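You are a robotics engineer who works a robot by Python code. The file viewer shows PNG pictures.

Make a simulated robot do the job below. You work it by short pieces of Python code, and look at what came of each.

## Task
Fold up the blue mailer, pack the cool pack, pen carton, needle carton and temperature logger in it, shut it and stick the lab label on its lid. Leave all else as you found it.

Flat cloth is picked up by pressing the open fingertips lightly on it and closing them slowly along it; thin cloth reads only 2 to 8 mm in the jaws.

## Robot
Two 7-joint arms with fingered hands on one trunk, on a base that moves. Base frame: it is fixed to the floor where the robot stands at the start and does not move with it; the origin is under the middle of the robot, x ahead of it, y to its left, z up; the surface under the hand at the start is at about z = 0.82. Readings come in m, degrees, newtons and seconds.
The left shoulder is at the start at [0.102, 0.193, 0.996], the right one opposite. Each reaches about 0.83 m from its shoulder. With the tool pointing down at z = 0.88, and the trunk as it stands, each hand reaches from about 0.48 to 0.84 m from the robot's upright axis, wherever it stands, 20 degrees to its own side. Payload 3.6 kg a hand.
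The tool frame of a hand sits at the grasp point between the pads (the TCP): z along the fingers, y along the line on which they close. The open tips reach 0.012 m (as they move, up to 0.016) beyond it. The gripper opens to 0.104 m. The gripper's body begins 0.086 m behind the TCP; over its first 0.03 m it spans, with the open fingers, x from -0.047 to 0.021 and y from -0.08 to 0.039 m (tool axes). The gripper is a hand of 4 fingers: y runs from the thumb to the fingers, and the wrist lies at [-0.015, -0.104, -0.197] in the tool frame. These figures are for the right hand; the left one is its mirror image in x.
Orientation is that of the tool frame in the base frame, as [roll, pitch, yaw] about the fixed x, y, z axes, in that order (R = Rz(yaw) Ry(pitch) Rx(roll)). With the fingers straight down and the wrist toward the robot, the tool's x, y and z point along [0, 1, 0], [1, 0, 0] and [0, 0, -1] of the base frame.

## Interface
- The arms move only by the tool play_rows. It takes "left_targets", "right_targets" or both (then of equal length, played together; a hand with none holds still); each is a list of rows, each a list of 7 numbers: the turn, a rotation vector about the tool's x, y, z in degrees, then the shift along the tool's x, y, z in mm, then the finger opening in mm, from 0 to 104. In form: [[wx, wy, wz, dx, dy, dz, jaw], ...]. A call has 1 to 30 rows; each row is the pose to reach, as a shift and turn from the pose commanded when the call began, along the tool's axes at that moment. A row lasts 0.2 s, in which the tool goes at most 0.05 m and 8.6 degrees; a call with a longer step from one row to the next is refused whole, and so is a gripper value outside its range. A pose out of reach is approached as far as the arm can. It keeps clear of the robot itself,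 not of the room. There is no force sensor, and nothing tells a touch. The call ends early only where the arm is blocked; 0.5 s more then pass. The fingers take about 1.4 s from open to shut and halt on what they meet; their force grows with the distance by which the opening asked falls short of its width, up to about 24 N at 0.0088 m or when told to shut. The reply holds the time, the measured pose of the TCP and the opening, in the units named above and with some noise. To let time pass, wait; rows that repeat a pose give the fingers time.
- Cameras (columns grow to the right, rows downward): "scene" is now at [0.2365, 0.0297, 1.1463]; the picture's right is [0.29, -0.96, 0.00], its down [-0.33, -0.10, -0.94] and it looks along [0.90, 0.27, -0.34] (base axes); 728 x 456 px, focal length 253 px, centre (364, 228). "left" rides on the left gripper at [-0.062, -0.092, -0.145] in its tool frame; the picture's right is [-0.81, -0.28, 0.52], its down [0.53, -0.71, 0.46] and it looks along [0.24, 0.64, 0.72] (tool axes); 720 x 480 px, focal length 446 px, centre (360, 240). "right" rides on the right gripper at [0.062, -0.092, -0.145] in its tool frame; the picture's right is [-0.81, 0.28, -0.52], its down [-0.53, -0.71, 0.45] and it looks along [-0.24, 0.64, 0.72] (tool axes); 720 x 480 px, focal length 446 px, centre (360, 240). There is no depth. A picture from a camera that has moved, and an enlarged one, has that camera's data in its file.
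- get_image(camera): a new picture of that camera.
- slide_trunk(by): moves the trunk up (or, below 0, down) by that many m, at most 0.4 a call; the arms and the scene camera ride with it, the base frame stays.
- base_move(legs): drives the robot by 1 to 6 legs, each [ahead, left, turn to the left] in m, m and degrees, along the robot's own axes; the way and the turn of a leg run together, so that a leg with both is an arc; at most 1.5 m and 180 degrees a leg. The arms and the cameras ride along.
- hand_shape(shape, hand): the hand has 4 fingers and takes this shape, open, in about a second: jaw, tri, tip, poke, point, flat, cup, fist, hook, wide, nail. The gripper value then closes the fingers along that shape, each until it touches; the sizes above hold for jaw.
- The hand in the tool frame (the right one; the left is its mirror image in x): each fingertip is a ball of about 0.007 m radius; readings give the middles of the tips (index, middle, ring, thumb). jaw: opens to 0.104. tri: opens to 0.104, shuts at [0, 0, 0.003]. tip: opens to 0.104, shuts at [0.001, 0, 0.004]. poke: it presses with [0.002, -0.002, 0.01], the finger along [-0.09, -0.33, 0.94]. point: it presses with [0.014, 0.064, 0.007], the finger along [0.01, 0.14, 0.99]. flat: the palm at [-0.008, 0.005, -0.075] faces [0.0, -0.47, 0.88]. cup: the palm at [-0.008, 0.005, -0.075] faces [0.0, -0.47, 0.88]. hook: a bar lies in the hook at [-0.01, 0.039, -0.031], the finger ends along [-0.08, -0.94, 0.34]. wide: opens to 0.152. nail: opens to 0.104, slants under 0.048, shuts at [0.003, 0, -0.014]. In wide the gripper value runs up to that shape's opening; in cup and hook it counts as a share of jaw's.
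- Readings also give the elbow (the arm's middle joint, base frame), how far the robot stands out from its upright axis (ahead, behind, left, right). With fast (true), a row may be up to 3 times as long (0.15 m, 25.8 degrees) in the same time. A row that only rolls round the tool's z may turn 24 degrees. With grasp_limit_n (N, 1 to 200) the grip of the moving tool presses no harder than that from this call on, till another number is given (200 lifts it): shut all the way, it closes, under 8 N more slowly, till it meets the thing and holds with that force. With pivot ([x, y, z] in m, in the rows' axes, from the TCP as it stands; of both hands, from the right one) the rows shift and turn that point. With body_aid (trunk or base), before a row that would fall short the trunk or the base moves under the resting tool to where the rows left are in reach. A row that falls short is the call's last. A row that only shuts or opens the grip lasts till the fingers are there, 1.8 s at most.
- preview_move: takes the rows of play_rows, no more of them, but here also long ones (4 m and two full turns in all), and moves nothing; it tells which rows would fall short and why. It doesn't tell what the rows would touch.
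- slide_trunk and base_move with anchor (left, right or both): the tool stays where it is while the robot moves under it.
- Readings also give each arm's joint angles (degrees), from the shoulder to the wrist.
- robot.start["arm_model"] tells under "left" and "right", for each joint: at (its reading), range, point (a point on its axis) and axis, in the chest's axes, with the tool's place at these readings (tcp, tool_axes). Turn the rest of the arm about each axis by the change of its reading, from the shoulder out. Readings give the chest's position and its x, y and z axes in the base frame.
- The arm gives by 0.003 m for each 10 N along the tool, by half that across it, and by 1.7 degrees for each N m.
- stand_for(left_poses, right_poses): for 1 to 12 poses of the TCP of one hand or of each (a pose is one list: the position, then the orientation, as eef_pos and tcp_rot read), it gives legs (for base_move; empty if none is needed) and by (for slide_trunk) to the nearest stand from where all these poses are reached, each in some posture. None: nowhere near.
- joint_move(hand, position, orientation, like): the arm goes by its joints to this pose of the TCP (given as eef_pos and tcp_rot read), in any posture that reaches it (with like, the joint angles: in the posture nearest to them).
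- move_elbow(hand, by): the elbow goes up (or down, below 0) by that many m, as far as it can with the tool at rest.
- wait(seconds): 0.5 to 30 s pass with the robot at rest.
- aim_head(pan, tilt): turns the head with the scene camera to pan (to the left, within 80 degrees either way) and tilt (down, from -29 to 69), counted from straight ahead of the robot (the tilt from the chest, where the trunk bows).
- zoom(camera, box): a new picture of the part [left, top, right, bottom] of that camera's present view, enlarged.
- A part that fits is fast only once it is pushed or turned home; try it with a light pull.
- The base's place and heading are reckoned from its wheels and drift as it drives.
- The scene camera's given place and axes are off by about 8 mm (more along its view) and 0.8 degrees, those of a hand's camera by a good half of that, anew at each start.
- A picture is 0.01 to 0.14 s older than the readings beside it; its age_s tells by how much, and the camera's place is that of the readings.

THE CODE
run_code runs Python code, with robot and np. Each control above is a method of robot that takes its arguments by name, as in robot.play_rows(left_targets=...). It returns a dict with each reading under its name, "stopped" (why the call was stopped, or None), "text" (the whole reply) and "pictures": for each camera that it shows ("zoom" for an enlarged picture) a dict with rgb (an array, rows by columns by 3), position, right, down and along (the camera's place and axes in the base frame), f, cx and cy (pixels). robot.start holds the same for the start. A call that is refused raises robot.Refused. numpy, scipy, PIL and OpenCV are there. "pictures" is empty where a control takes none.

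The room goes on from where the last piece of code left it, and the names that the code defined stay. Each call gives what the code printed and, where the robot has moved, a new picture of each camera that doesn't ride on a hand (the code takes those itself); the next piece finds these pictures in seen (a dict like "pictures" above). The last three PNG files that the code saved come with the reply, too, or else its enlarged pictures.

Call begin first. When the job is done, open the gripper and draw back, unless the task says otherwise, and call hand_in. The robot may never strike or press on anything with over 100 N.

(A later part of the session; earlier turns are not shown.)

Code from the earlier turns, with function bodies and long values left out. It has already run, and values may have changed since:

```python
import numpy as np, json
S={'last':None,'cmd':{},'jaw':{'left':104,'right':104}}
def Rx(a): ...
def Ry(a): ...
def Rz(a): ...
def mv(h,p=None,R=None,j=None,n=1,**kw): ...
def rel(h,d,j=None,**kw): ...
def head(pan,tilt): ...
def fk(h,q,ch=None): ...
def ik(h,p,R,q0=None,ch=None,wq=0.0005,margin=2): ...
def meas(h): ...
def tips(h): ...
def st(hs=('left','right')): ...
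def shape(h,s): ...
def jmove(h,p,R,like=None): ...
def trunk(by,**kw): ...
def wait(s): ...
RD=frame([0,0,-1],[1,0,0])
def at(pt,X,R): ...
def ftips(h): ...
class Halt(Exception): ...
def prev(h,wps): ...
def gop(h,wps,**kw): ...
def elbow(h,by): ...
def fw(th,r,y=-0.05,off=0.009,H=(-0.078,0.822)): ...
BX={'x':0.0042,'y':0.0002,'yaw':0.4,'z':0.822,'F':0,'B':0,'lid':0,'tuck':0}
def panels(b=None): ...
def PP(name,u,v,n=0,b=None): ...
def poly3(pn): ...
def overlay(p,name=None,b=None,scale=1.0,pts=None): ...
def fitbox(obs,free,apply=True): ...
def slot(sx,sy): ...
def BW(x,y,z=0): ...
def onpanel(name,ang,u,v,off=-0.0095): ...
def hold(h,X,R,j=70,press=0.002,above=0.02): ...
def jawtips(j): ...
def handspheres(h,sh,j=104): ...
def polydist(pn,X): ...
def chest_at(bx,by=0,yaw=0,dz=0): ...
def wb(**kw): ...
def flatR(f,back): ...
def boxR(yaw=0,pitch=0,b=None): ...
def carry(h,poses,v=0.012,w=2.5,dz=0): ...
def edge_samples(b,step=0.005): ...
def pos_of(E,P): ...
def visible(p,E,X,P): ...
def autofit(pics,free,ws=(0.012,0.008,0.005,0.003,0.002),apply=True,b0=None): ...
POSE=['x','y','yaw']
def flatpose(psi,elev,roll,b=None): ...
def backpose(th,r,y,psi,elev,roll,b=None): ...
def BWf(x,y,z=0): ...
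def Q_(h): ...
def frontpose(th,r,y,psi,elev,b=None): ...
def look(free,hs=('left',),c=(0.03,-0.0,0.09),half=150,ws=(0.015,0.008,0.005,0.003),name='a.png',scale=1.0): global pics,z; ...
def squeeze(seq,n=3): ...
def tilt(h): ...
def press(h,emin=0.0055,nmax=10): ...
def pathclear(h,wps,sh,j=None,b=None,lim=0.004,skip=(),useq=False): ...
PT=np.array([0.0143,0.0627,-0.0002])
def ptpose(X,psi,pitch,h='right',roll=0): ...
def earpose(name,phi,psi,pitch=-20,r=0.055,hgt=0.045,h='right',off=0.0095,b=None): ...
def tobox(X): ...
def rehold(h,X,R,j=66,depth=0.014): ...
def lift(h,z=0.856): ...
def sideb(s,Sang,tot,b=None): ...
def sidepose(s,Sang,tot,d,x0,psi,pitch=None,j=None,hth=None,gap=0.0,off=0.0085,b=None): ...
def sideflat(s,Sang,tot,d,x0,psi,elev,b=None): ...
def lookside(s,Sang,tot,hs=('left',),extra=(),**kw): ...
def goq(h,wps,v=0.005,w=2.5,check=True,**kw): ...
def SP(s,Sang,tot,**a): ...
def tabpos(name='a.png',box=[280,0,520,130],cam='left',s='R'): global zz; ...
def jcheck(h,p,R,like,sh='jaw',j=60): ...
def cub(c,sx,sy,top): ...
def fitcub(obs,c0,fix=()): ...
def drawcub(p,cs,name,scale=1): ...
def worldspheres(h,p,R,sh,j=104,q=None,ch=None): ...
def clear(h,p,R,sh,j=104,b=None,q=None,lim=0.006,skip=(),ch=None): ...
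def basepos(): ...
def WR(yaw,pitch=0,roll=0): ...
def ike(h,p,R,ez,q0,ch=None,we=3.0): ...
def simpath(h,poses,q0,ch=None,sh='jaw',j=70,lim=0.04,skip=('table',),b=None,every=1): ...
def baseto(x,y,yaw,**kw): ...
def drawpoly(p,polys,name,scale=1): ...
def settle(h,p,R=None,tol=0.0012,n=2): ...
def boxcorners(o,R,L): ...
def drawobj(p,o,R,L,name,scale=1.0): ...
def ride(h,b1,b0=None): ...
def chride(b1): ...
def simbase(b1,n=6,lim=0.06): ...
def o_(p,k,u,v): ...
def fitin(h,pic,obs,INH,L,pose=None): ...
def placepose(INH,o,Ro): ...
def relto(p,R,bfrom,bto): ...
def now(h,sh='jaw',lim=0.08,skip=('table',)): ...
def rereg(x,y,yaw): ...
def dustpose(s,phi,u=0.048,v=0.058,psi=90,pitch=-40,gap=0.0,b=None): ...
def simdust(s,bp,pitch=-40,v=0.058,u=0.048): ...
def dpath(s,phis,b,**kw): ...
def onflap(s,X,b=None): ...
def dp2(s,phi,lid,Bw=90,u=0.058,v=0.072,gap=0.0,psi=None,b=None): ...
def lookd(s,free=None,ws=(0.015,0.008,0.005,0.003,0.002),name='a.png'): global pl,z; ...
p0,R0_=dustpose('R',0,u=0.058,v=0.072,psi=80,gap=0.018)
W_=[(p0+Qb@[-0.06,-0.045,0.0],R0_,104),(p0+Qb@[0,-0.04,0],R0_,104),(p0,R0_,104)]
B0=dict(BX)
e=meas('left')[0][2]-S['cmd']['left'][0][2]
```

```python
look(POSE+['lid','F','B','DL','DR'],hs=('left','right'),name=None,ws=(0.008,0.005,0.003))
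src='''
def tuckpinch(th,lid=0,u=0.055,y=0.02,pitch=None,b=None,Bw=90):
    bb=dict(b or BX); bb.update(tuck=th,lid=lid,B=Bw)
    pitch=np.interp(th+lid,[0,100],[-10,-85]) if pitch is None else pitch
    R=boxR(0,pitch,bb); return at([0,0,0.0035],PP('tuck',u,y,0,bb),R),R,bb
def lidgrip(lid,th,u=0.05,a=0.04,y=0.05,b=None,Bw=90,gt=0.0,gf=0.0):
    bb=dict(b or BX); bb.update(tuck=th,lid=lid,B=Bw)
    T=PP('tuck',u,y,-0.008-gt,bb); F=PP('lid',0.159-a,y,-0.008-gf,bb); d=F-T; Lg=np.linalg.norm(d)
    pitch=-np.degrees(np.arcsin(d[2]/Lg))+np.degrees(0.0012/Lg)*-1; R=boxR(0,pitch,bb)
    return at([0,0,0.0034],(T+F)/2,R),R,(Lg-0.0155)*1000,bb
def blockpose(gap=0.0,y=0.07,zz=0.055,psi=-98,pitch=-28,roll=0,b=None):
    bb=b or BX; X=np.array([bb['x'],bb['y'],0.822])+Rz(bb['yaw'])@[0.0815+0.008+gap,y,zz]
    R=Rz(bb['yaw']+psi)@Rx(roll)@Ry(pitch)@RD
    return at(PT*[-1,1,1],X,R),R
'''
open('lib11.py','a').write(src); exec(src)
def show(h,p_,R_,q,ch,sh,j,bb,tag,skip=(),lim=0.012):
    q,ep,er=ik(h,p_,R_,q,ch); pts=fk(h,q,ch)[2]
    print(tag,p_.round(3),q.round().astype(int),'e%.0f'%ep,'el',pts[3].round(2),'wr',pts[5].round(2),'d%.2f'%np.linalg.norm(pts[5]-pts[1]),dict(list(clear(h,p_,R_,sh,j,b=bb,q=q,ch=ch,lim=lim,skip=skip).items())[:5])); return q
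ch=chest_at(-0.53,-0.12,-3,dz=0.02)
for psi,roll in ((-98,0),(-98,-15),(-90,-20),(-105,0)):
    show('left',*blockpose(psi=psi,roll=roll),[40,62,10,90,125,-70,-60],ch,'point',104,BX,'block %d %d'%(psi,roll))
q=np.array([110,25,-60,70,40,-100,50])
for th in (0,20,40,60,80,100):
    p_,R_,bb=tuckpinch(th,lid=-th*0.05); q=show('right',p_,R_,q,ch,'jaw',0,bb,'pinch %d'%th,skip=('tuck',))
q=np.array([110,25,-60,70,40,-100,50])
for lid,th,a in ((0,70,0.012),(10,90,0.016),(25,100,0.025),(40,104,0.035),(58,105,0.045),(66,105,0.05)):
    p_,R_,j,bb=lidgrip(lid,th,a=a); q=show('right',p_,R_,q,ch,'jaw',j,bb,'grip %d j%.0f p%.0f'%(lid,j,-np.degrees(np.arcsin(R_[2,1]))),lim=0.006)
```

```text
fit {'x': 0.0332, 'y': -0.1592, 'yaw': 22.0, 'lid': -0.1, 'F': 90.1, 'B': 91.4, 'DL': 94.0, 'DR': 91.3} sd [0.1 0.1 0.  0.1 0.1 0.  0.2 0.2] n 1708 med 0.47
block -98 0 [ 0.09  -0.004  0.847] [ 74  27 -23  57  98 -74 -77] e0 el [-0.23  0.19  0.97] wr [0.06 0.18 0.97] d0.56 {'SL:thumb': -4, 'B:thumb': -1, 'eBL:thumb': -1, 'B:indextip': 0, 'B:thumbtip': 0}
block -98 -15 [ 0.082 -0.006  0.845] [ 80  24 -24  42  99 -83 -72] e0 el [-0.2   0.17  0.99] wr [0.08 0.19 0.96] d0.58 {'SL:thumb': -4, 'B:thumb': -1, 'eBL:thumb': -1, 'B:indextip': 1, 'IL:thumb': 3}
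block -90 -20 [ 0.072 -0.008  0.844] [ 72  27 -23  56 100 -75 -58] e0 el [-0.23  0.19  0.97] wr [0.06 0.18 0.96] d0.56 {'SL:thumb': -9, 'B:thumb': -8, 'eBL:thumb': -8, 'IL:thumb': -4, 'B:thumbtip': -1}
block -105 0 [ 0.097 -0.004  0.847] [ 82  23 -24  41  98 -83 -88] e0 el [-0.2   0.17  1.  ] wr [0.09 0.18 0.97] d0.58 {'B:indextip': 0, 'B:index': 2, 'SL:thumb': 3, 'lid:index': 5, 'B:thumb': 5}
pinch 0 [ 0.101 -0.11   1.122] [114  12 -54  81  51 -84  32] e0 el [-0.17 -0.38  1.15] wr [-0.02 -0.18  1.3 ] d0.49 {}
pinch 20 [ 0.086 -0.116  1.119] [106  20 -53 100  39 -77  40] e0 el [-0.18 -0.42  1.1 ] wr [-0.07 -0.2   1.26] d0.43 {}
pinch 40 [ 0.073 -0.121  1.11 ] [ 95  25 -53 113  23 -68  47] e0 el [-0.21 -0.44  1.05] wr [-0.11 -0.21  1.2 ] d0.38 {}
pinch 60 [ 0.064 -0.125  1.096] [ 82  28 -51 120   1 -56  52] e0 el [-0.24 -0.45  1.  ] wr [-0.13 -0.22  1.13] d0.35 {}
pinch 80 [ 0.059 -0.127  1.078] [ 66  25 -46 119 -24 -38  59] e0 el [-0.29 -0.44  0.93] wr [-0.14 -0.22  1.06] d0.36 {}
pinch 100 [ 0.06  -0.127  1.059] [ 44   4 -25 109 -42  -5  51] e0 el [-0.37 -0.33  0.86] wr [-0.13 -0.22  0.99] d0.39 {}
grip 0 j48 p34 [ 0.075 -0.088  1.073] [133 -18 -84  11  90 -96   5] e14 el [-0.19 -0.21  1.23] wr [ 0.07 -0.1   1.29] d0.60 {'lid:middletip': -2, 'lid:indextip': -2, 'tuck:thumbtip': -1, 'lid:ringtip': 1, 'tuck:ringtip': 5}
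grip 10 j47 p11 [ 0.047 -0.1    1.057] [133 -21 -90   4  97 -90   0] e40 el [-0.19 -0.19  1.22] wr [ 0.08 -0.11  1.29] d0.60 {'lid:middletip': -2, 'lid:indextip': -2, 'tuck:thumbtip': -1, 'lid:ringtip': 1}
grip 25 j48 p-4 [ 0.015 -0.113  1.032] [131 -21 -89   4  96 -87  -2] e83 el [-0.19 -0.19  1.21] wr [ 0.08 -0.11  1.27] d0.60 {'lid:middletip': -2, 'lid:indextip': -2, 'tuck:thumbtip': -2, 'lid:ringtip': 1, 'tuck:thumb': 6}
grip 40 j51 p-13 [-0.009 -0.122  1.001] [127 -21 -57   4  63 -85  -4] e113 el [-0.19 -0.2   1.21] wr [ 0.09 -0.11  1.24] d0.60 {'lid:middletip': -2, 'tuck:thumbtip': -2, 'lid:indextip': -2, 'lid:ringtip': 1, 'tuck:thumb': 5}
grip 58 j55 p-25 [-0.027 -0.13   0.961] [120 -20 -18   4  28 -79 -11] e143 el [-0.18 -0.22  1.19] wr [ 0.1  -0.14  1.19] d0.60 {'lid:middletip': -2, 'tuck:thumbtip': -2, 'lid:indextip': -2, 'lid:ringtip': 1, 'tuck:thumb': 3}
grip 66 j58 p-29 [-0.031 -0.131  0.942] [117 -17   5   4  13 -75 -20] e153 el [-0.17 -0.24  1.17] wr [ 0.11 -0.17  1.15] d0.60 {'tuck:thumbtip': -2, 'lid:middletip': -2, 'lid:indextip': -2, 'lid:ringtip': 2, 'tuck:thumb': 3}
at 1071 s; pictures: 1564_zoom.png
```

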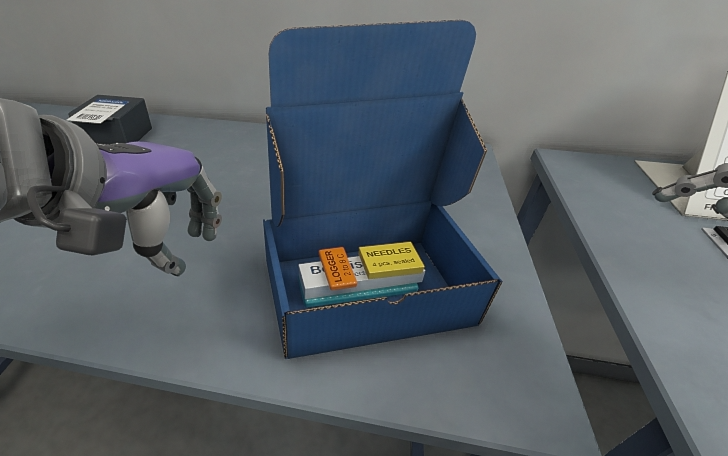

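```python
b4=(-0.51,-0.11,-9); ch=chest_at(*b4,dz=0.01)
show('left',*blockpose(y=0.083,psi=-100),[40,62,10,90,125,-70,-60],ch,'point',104,BX,'block')
q=np.array([110,25,-60,70,40,-100,50])
for th,pt in ((0,-10),(30,-28),(60,-50),(100,-75)):
    p_,R_,bb=tuckpinch(th,lid=-th*0.05,pitch=pt); q=show('right',p_,R_,q,ch,'jaw',0,bb,'pinch %d'%th,skip=('tuck',))
q=np.array([110,25,-60,70,40,-100,50])
for lid,th,a in ((20,100,0.025),(40,104,0.035),(58,105,0.045),(66,105,0.05)):
    p_,R_,j,bb=lidgrip(lid,th,a=a,y=0.06); q=show('right',p_,R_,q,ch,'jaw',j,bb,'grip %d j%.0f p%.0f'%(lid,j,-np.degrees(np.arcsin(R_[2,1]))),lim=0.006)
# first put both hands where they may ride with the base
print(basepos()); st()
```

```text
block [0.087 0.008 0.847] [ 63  38 -18  72 103 -73 -72] e0 el [-0.22  0.23  0.95] wr [0.06 0.19 0.97] d0.52 {'SL:thumb': 0, 'SL:thumbtip': 0, 'B:indextip': 0, 'B:index': 1, 'B:thumbtip': 2}
pinch 0 [ 0.101 -0.11   1.122] [116   7 -54  81  52 -85  31] e0 el [-0.16 -0.37  1.14] wr [-0.02 -0.18  1.3 ] d0.49 {}
pinch 30 [ 0.079 -0.119  1.115] [104  16 -53 105  36 -77  41] e0 el [-0.18 -0.42  1.08] wr [-0.09 -0.2   1.24] d0.41 {}
pinch 60 [ 0.064 -0.125  1.096] [ 86  22 -52 120   7 -60  48] e0 el [-0.23 -0.45  0.99] wr [-0.13 -0.22  1.14] d0.35 {}
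pinch 100 [ 0.06  -0.127  1.06 ] [ 53  11 -38 115 -30 -20  48] e0 el [-0.34 -0.38  0.87] wr [-0.14 -0.22  1.01] d0.37 {}
grip 20 j48 p1 [ 0.021 -0.099  1.038] [109   9 -59  96  54 -94  42] e0 el [-0.17 -0.38  1.1 ] wr [-0.07 -0.15  1.24] d0.45 {'lid:middletip': -2, 'lid:indextip': -2, 'tuck:thumbtip': -2, 'lid:ringtip': 1, 'tuck:thumb': 6}
grip 40 j51 p-13 [-0.013 -0.113  1.001] [ 97  20 -62 120  37 -88  51] e0 el [-0.2  -0.44  1.04] wr [-0.14 -0.18  1.17] d0.35 {'lid:middletip': -2, 'tuck:thumbtip': -2, 'lid:indextip': -2, 'lid:ringtip': 1, 'tuck:thumb': 5}
grip 58 j55 p-25 [-0.031 -0.12   0.961] [ 86  27 -67 130  17 -79  56] e0 el [-0.24 -0.47  0.99] wr [-0.19 -0.2   1.1 ] d0.31 {'lid:middletip': -2, 'tuck:thumbtip': -2, 'lid:indextip': -2, 'lid:ringtip': 1, 'tuck:thumb': 3}
grip 66 j58 p-29 [-0.035 -0.122  0.942] [ 81  29 -70 132   7 -74  58] e0 el [-0.27 -0.47  0.97] wr [-0.2  -0.21  1.06] d0.30 {'tuck:thumbtip': -2, 'lid:middletip': -2, 'lid:indextip': -2, 'lid:ringtip': 2, 'tuck:thumb': 3}
[-0.517  -0.189  22.4603]
left [-0.0819  0.0179  0.9805] z [ 0.17 -0.03 -0.98] y [ 0.97 -0.18  0.18] gap 0.0313 tri q [131  46 -91 129  59 -63  60] elb [-0.38  0.29  1.15] err [-1.9 -2.1  0.5] 0.4deg
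right [ 0.0006 -0.4692  1.001 ] z [ 0.24  0.35 -0.9 ] y [0.51 0.74 0.43] gap 0.096 point q [-10  58  72 108 116 -73 -42] elb [-0.35 -0.63  1.  ] err [0.6 0.8 1. ] 0.4deg
at 1071 s; pictures: none, as the robot has not moved
```

```python
baseto(-0.76,-0.19,22); baseto(-0.76,-0.11,-9); trunk(0.035); st()
shape('left','point'); shape('right','tri'); mv('right',j=40)
b0=basepos()
pl_,Rl_=relto([0.05,0.10,0.93],boxR(-90,-28),b4,b0); pr_,Rr_=relto([0.03,-0.15,1.19],boxR(0,-15),b4,b0)
ql=jcheck('left',pl_,Rl_,[63,45,-18,72,103,-73,-72],sh='point'); qr=jcheck('right',pr_,Rr_,[110,20,-50,95,50,-85,35],j=40)
```

```text
base at [-0.763  -0.1933] 21.9602557079844  None
base at [-0.7545 -0.1129] -8.2397442920156  None
trunk [-0.378, 0.158] [-0.6999 -0.1192  1.1556] 
left [-0.273  -0.1538  1.0144] z [ 0.13 -0.11 -0.98] y [ 0.74 -0.65  0.17] gap 0.0313 tri q [ 98  39 -56 128  54 -83  45] elb [-0.39  0.21  1.06] err [0. 0. 0.] 0.0deg
right [-0.4501 -0.6144  1.0336] z [ 0.39  0.18 -0.9 ] y [0.82 0.37 0.43] gap 0.096 point q [ 12  53  63 108 104 -87 -36] elb [-0.78 -0.57  0.98] err [0. 0. 0.] 0.0deg
left point [[-0.0137, 0.0661, -0.0021], [0.0091, -0.0074, -0.0553], [0.0246, -0.0107, -0.057], [-0.0181, 0.0341, -0.0276]] 0.0001 
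right tri [[0.009, 0.0569, 0.0028], [-0.009, 0.0551, 0.0048], [-0.0249, -0.0075, -0.0573], [0.0007, -0.0552, 0.0028]] 0.0977 
goal [ 48.  56.  -3.  91. 111. -69. -59.] 0.0
    [-0.27 -0.15  1.02] [-0.39  0.21  1.07] {}
    [-0.26 -0.12  0.99] [-0.4   0.23  1.04] {}
    [-0.25 -0.09  0.97] [-0.43  0.24  1.02] {}
    [-0.24 -0.05  0.95] [-0.45  0.26  1.  ] {}
    [-0.22 -0.    0.94] [-0.48  0.28  0.99] {}
    [-0.21  0.05  0.93] [-0.51  0.3   0.99] {}
    [-0.2   0.1   0.93] [-0.53  0.31  0.99] {}
goal [119.  16. -47. 101.  57. -95.  39.] 0.0
    [-0.45 -0.61  1.04] [-0.79 -0.57  0.98] {}
    [-0.39 -0.56  1.01] [-0.72 -0.56  0.95] {}
    [-0.32 -0.49  1.01] [-0.65 -0.54  0.94] {}
    [-0.26 -0.4   1.04] [-0.57 -0.52  0.96] {}
    [-0.23 -0.3   1.09] [-0.49 -0.49  1.  ] {}
    [-0.21 -0.22  1.15] [-0.44 -0.46  1.07] {}
    [-0.21 -0.15  1.19] [-0.42 -0.42  1.16] {}
at 1081 s; pictures: scene
```

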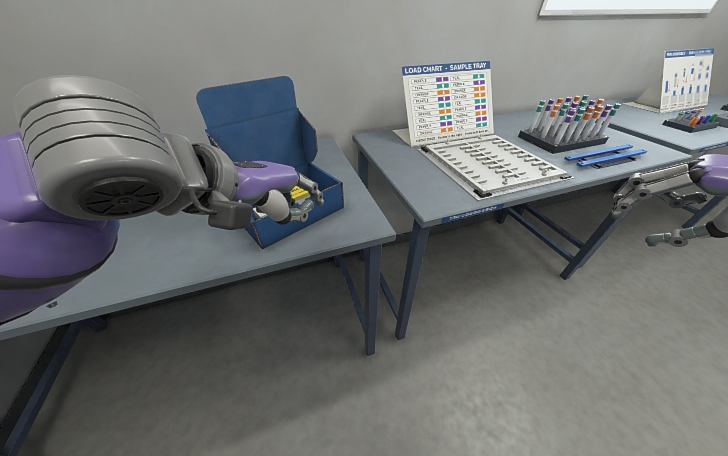

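```python
jmove('left',pl_,Rl_,ql); jmove('right',pr_,Rr_,qr)
simbase(b4,n=4,lim=0.05)
baseto(*b4); st(); head(5,40)
look(POSE,hs=('left','right'),name='a.png',ws=(0.02,0.012,0.008,0.005,0.003),scale=1.3); overlay(pics[2],'b.png'); overlay(pics[1],'c.png')
```

```text
jmove  None
jmove  None
[-0.75 -0.11 -8.24] [([-0.2, 0.1, 0.93], {}), ([-0.21, -0.14, 1.19], {})]
[-0.67 -0.11 -8.49] [([-0.12, 0.1, 0.93], {}), ([-0.13, -0.15, 1.19], {})]
[-0.59 -0.11 -8.75] [([-0.03, 0.1, 0.93], {}), ([-0.05, -0.15, 1.19], {})]
[-0.51 -0.11 -9.  ] [([0.05, 0.1, 0.93], {}), ([0.03, -0.15, 1.19], {})]
base at [-0.5171 -0.1091] -8.7397442920156  None
left [0.0429 0.0999 0.9297] z [ 0.18 -0.44 -0.88] y [ 0.33 -0.82  0.47] gap 0.096 point q [ 48  54  -1  91 109 -70 -58] elb [-0.29  0.3   0.98] err [0. 0. 0.] 0.0deg
right [ 0.026  -0.1503  1.1898] z [ 0.24  0.1  -0.97] y [0.89 0.37 0.26] gap 0.0402 tri q [126  22 -59 101  64 -86  44] elb [-0.2  -0.45  1.2 ] err [0. 0. 0.] 0.0deg
head [5.0, 40.0] 
fit {'x': 0.0335, 'y': -0.1583, 'yaw': 21.9} sd [0.1 0.1 0. ] n 1460 med 0.51
at 1091 s; pictures: scene, a.png, b.png, c.png
```

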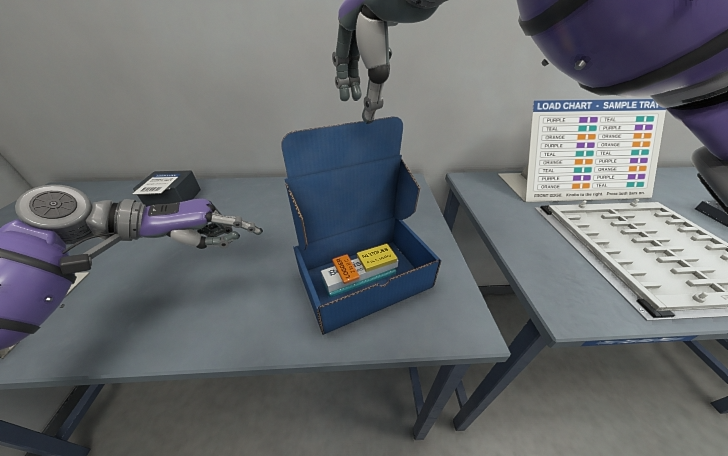

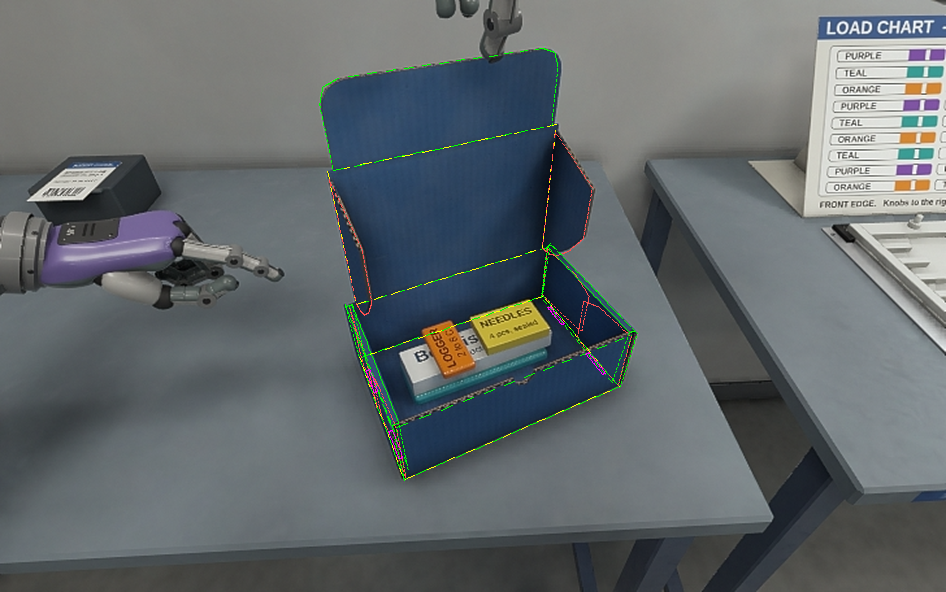

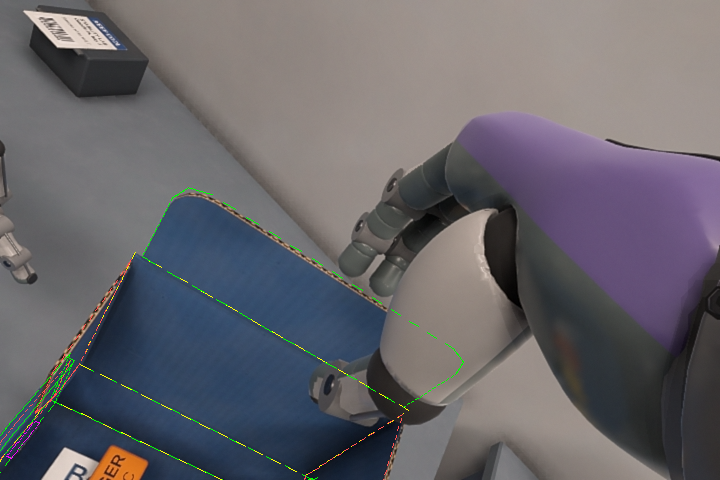

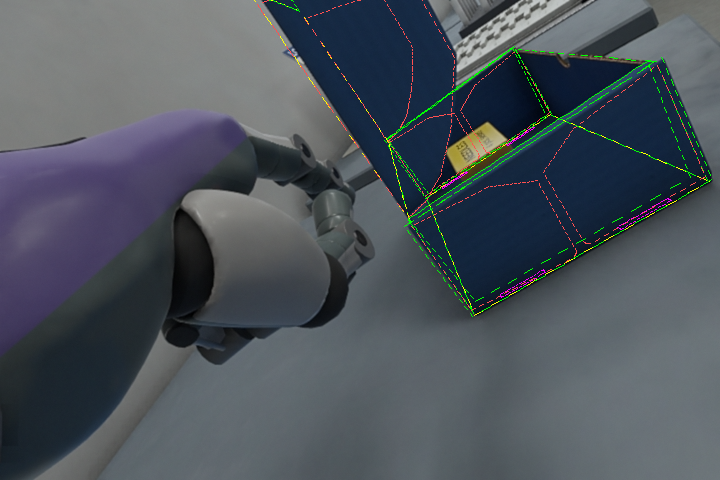

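```python
autofit(pics,['lid','tuck','B'],ws=(0.005,0.003,0.002))
pb_,Rb_=blockpose(gap=0.002,y=0.083,psi=-100); Qb=Rz(BX['yaw'])
W_=[(pb_+Qb@[0.02,0.05,0.02],Rb_,104),(pb_+Qb@[0.012,0,0],Rb_,104)]
print(prev('left',W_),pathclear('left',W_,'point',lim=0.012,useq=True))
gop('left',W_,v=0.015,w=4); settle('left',W_[-1][0]); rel('left',Qb@[-0.012,0,0],v=0.004); st('left'); print(tobox(tips('left')))
pt,Rt,_=tuckpinch(BX['tuck'],lid=BX['lid'],Bw=BX['B'],pitch=-8,y=0.03)
gop('right',[(pt+[0,0,0.05],Rt,32)],v=0.015,w=4); settle('right',pt+[0,0,0.05]); rel('right',[0,0,-0.05],v=0.01); settle('right',pt); st('right'); print(tobox(tips('right')))
look(POSE+['lid','tuck'],hs=('right',),name='a.png',c=(0.03,0,0.15),ws=(0.005,0.003,0.002),scale=1.3); overlay(pics[1],'b.png')
B0=dict(BX)
PB=[(f,pt_) for f,pt_ in ((8,-14),(18,-21),(30,-29),(45,-40),(60,-51),(75,-61),(90,-70),(102,-76))]
print(prev('right',[tuckpinch(f,lid=-f*0.04,pitch=pt_,y=0.03,b=B0,Bw=91)[:2] for f,pt_ in PB]))
```

```text
fit {'lid': 1.4, 'tuck': -0.2, 'B': 91.1} sd [0.  0.2 0. ] n 1443 med 0.36
[5 rows] every row is in reach {}
left [0.0892 0.0087 0.8469] z [ 0.1  -0.46 -0.88] y [ 0.18 -0.86  0.47] gap 0.096 point q [ 64  37 -16  70 101 -75 -73] elb [-0.22  0.22  0.95] err [ 0.7 -0.6  0.2] 0.2deg
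[[0.091  0.0836 0.0543]
 [0.1284 0.1646 0.0717]
 [0.1451 0.1671 0.0755]
 [0.0929 0.1224 0.0634]]
right [ 0.0881 -0.1034  1.1231] z [ 0.13  0.05 -0.99] y [0.92 0.37 0.14] gap 0.0316 tri q [123   9 -65  81  61 -80  37] elb [-0.17 -0.38  1.18] err [-0.5 -0.  -0.5] 0.2deg
[[0.0941 0.0401 0.3001]
 [0.0951 0.0211 0.3001]
 [0.0555 0.0055 0.3555]
 [0.0478 0.03   0.2948]]
fit {'x': 0.0335, 'y': -0.1582, 'yaw': 21.8, 'lid': 1.7, 'tuck': -0.5} sd [0.1 0.1 0.  0.  0.2] n 915 med 0.19
[13 rows] every row is in reach
at 1100 s; pictures: scene, a.png, b.png
```

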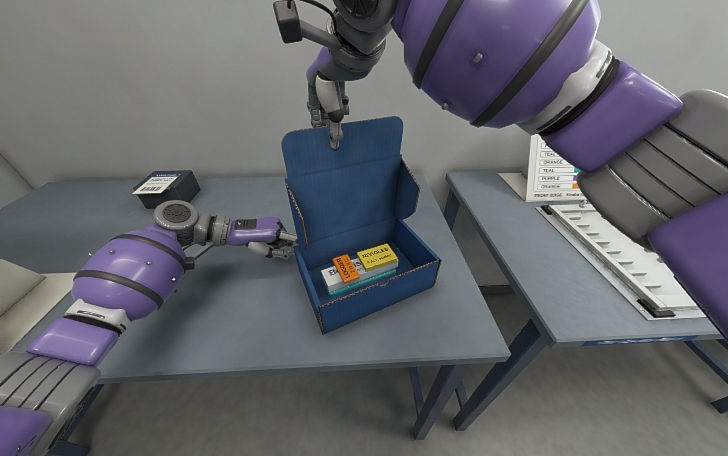

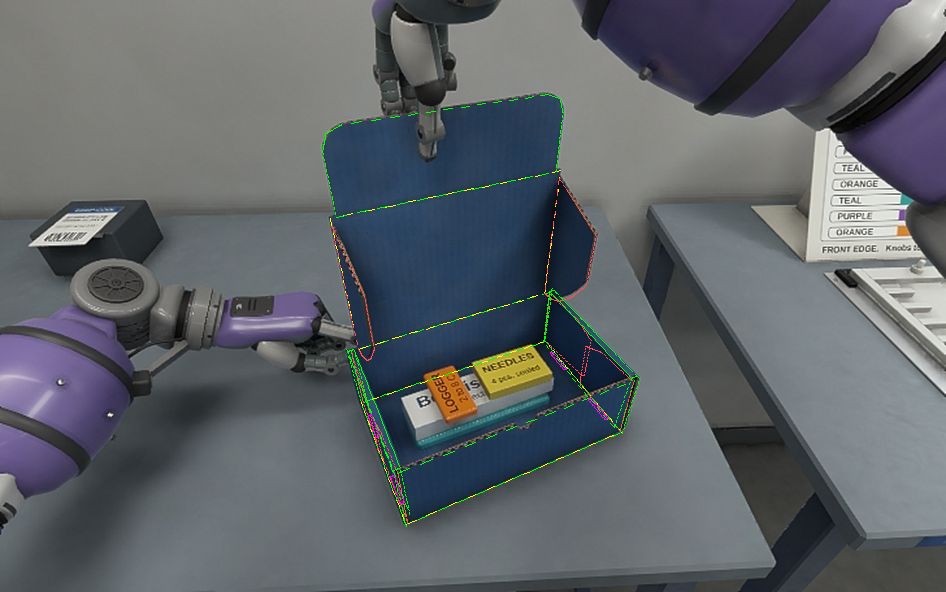

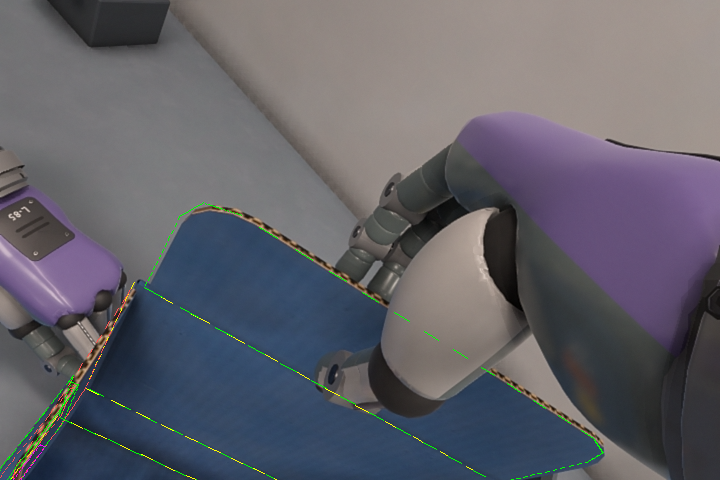

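```python
mv('right',j=0,grasp_limit_n=14); st('right')
def TP(f,pt_): return tuckpinch(f,lid=1.5-f*0.05,pitch=pt_,y=0.03,b=B0,Bw=91)[:2]
gop('right',[TP(f,pt_) for f,pt_ in PB[:4]],v=0.006,w=3); st('right')
BX.update(tuck=45,lid=0)
look(POSE+['lid','tuck','B'],hs=('right',),name='a.png',c=(0.03,0,0.15),ws=(0.02,0.012,0.008,0.005,0.003),scale=1.3); overlay(pics[1],'b.png')
```

```text
right [ 0.0857 -0.1017  1.1235] z [ 0.13  0.05 -0.99] y [0.92 0.37 0.14] gap 0.0 tri q [123   9 -65  82  61 -81  38] elb [-0.17 -0.38  1.18] err [-2.9  1.6 -0.1] 0.2deg
right [ 0.0533 -0.1181  1.1162] z [ 0.61  0.24 -0.76] y [0.7  0.28 0.65] gap 0.0012 tri q [107  26 -67 118  23 -66  61] elb [-0.21 -0.47  1.1 ] err [-4.4 -1.9 10.8] 0.8deg
fit {'x': 0.0346, 'y': -0.1582, 'yaw': 21.7, 'lid': 7.9, 'tuck': 11.1, 'B': 92.1} sd [0.1 0.1 0.1 0.1 0.2 0. ] n 777 med 0.22
at 1106 s; pictures: scene, a.png, b.png
```

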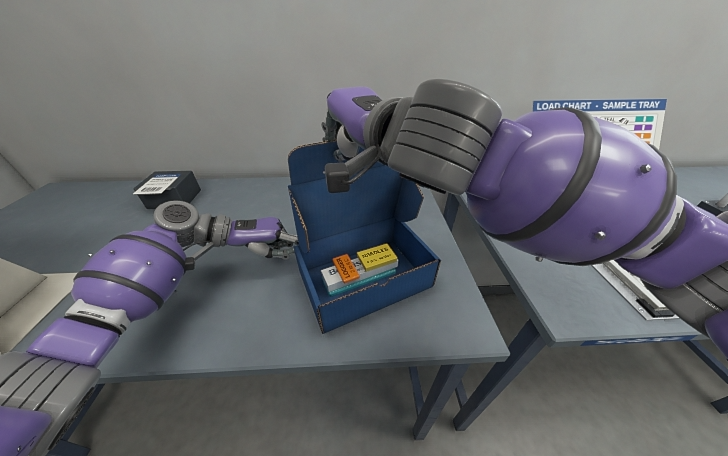

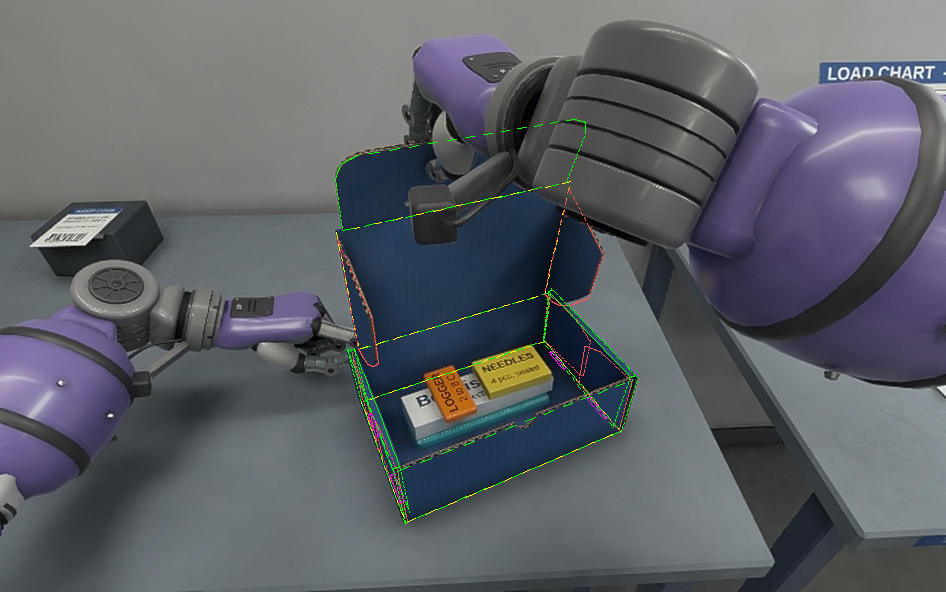

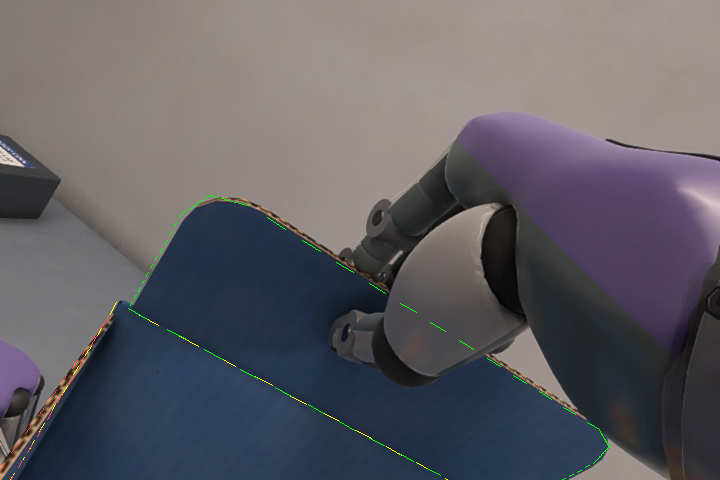

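```python
gop('right',[TP(53,-46)],v=0.003,w=2); st('right'); print(ftips('right'), tobox(tips('right')))
BX.update(tuck=30,lid=4)
look(POSE+['lid','tuck','B'],hs=('right',),name='a.png',c=(0.03,0,0.15),ws=(0.02,0.012,0.008,0.005,0.003),scale=1.3); overlay(pics[1],'b.png')
```

```text
right [ 0.0487 -0.1185  1.1098] z [ 0.68  0.27 -0.68] y [0.63 0.25 0.73] gap 0.0017 tri q [102  28 -67 122  12 -63  64] elb [-0.22 -0.48  1.07] err [-5.4 -0.8 10.2] 1.1deg
[[ 0.009   0.0074  0.0048]
 [-0.0104  0.007   0.0044]
 [-0.026  -0.0048 -0.0659]
 [ 0.     -0.0046  0.0012]] [[ 0.0363  0.0407  0.29  ]
 [ 0.0358  0.0213  0.2899]
 [-0.0237  0.0056  0.3291]
 [ 0.0255  0.0317  0.2836]]
fit {'x': 0.0358, 'y': -0.1577, 'yaw': 21.8, 'lid': 7.3, 'tuck': 18.1, 'B': 92.0} sd [0.1 0.1 0.1 0.1 0.2 0. ] n 746 med 0.28
at 1107 s; pictures: scene, a.png, b.png
```

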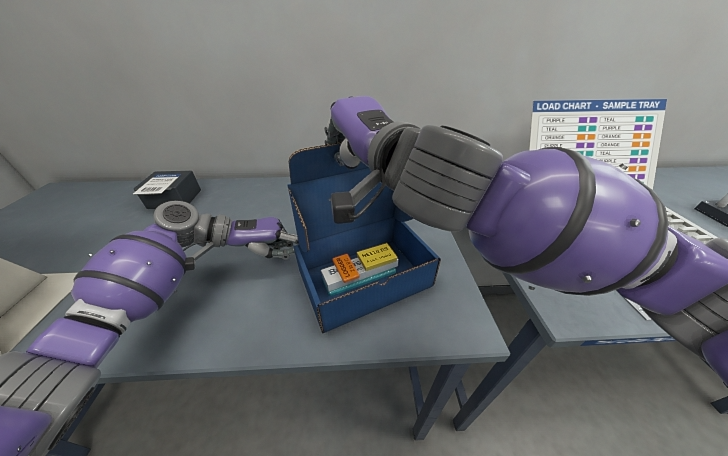

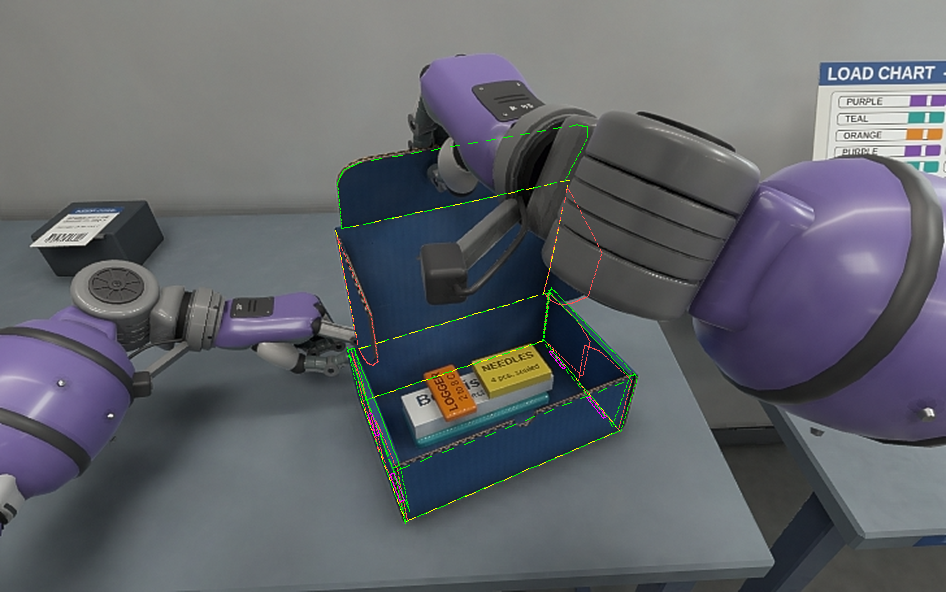

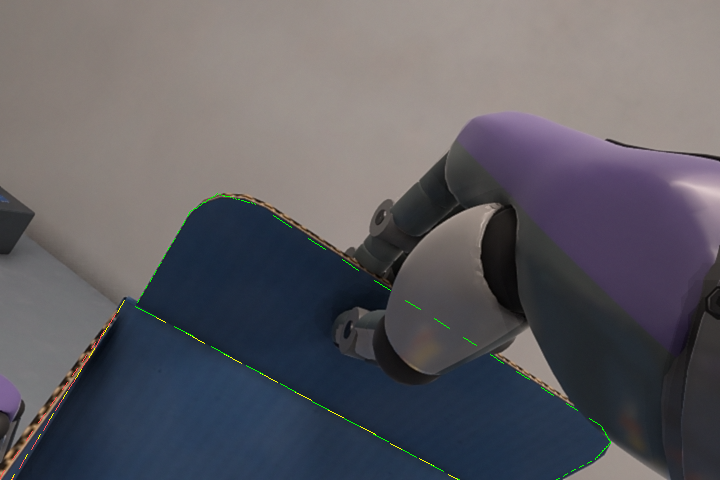

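```python
mv('right',j=0,grasp_limit_n=24)
gop('right',[TP(60,-50),TP(68,-55)],v=0.003,w=2); st('right'); print(tobox(tips('right')))
BX.update(tuck=42,lid=4)
look(POSE+['lid','tuck','B'],hs=('right',),name='a.png',c=(0.03,0,0.15),ws=(0.02,0.012,0.008,0.005,0.003),scale=1.3); overlay(pics[1],'b.png')
def ontuck(X,k='tuck',b=None):
    o,R,_=panels(b)[k]; return ((np.asarray(X)-o)@R).round(4)
print(ontuck(tips('right')))
```

```text
right [ 0.0449 -0.1207  1.0968] z [ 0.77  0.3  -0.56] y [0.52 0.21 0.83] gap 0.0001 tri q [ 93  29 -68 124  -6 -58  68] elb [-0.23 -0.48  1.03] err [-4.4 -1.1  9.4] 0.7deg
[[ 0.0304  0.0392  0.2763]
 [ 0.0296  0.0243  0.2785]
 [-0.035   0.0053  0.3081]
 [ 0.0206  0.031   0.2703]]
fit {'x': 0.0349, 'y': -0.1575, 'yaw': 21.6, 'lid': 1.1, 'tuck': 53.7, 'B': 91.9} sd [0.1 0.1 0.1 0.1 0.1 0. ] n 607 med 0.26
[[ 0.0517  0.0388 -0.0075]
 [ 0.0535  0.0239 -0.0088]
 [ 0.1237  0.0046  0.0019]
 [ 0.0566  0.0305  0.0029]]
at 1109 s; pictures: scene, a.png, b.png
```

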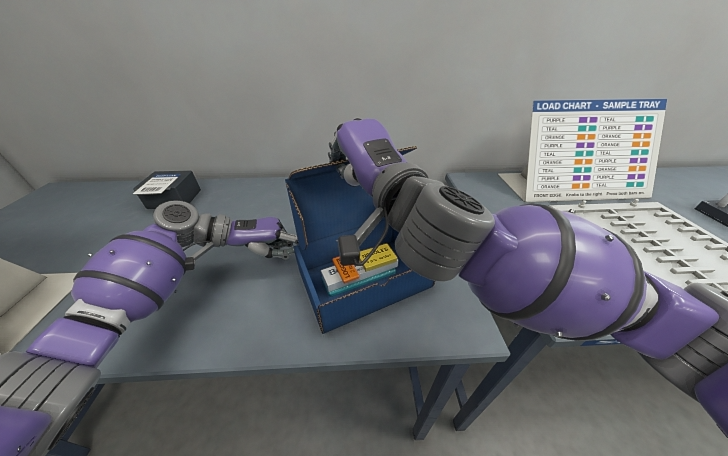

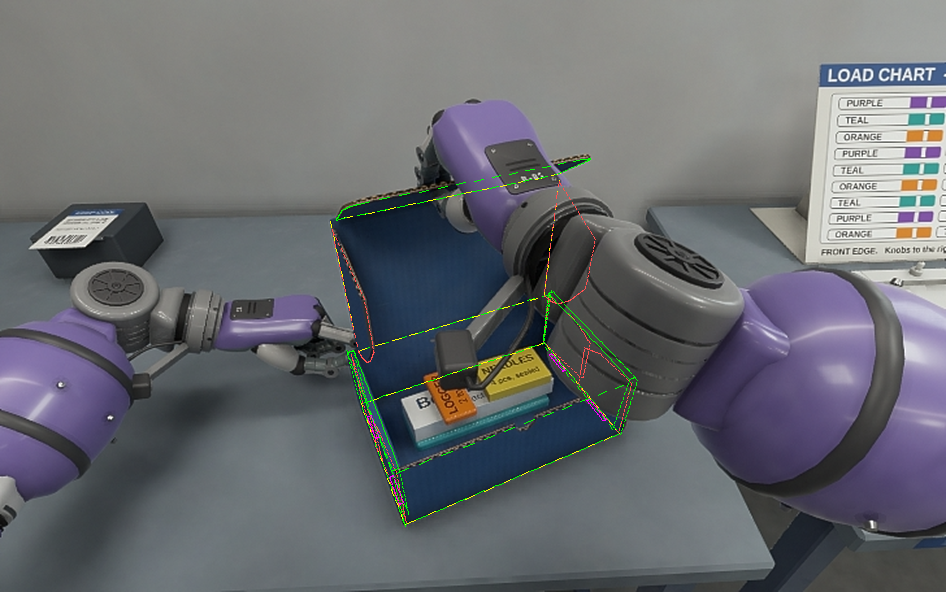

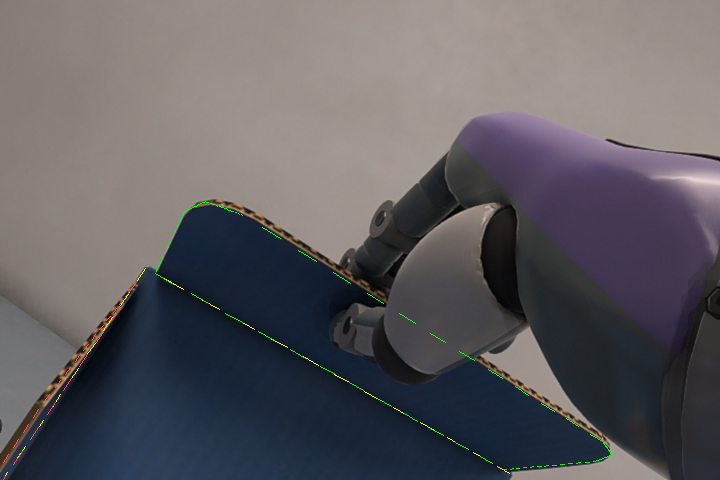

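```python
gop('right',[TP(80,-63),TP(92,-71),TP(104,-78)],v=0.004,w=2.5); st('right'); now('right',lim=0.02)
BX.update(tuck=96,lid=-2)
look(POSE+['lid','tuck','B'],hs=('right',),name='a.png',c=(0.03,0,0.15),ws=(0.015,0.008,0.005,0.003),scale=1.3); overlay(pics[1],'b.png'); print(ontuck(tips('right')))
```

```text
right [ 0.0472 -0.1218  1.0601] z [ 0.91  0.36 -0.2 ] y [0.18 0.08 0.98] gap 0.0001 tri q [ 69  26 -62 115 -62 -39  94] elb [-0.3  -0.45  0.93] err [-3.2 -2.7  6.3] 0.8deg
right clear {'tuck:middle': 0, 'tuck:ring': 2, 'tuck:index': 3, 'tuck:middletip': 10}
fit {'x': 0.0355, 'y': -0.1578, 'yaw': 21.6, 'lid': -2.8, 'tuck': 96.0, 'B': 91.7} sd [0.1 0.1 0.1 0.1 0.1 0. ] n 671 med 0.35
[[ 0.0517  0.0396 -0.0072]
 [ 0.0512  0.0237 -0.0075]
 [ 0.1227  0.0032 -0.015 ]
 [ 0.0582  0.0312  0.0059]]
at 1112 s; pictures: scene, a.png, b.png
```

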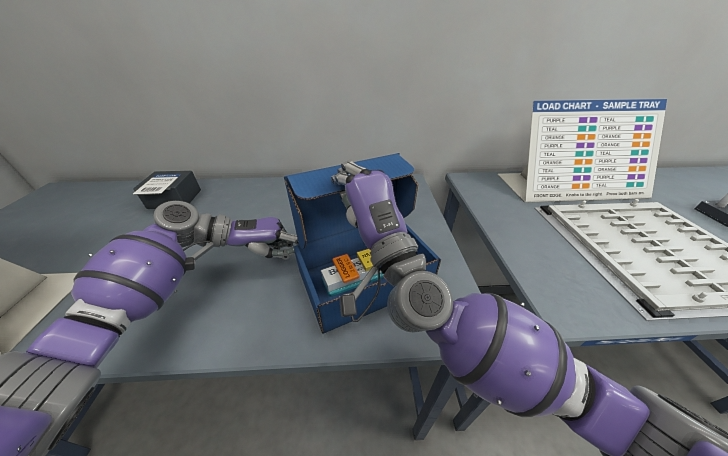

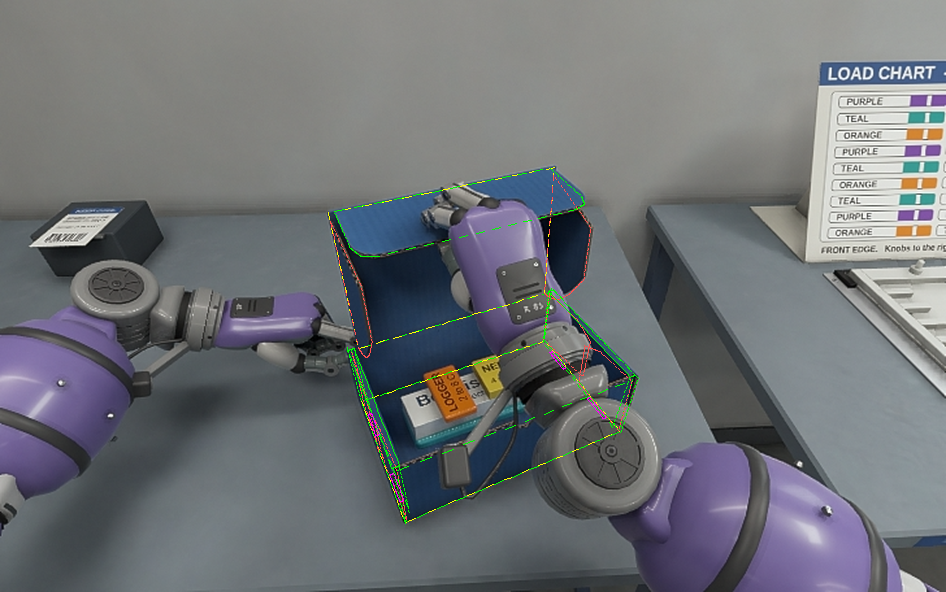

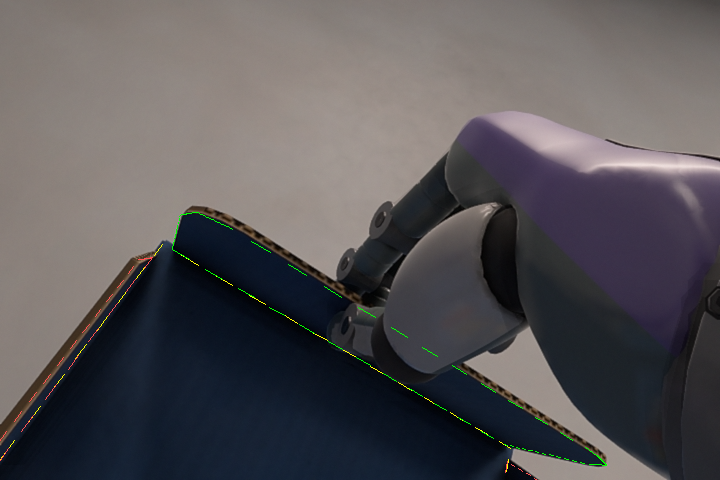

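```python
gop('right',[TP(110,-80)],v=0.004,w=2.5); BX.update(tuck=102)
look(['lid','tuck','B'],hs=('right',),name=None,c=(0.03,0,0.15),ws=(0.008,0.005,0.003))
gop('right',[TP(95,-73),TP(80,-64),TP(66,-56)],v=0.005,w=3); st('right')
mv('right',j=34)
p_,R_=S['cmd']['right']; gop('right',[(p_-R_[:,2]*0.06,R_,34)],v=0.012); st('right')
BX.update(tuck=66,lid=0)
look(POSE+['lid','tuck','B'],hs=('right',),name='a.png',c=(0.03,0,0.15),ws=(0.015,0.008,0.005,0.003),scale=1.3); overlay(pics[1],'b.png')
```

```text
fit {'lid': -4.5, 'tuck': 102.2, 'B': 92.3} sd [0.1 0.1 0. ] n 698 med 0.34
right [ 0.0466 -0.119   1.0904] z [ 0.77  0.31 -0.55] y [0.51 0.21 0.83] gap 0.0001 tri q [ 91  29 -67 123  -8 -57  68] elb [-0.24 -0.48  1.02] err [-3.1  0.4  1.4] 0.4deg
right [ 0.0018 -0.1371  1.1225] z [ 0.77  0.31 -0.55] y [0.51 0.21 0.83] gap 0.0347 tri q [ 94  34 -65 135  -1 -65  67] elb [-0.24 -0.5   1.04] err [-1.8  0.8 -0.1] 0.3deg
fit {'x': 0.0348, 'y': -0.1575, 'yaw': 21.6, 'lid': -0.6, 'tuck': 63.3, 'B': 92.4} sd [0.1 0.1 0.1 0.1 0.1 0. ] n 693 med 0.27
at 1118 s; pictures: scene, a.png, b.png
```

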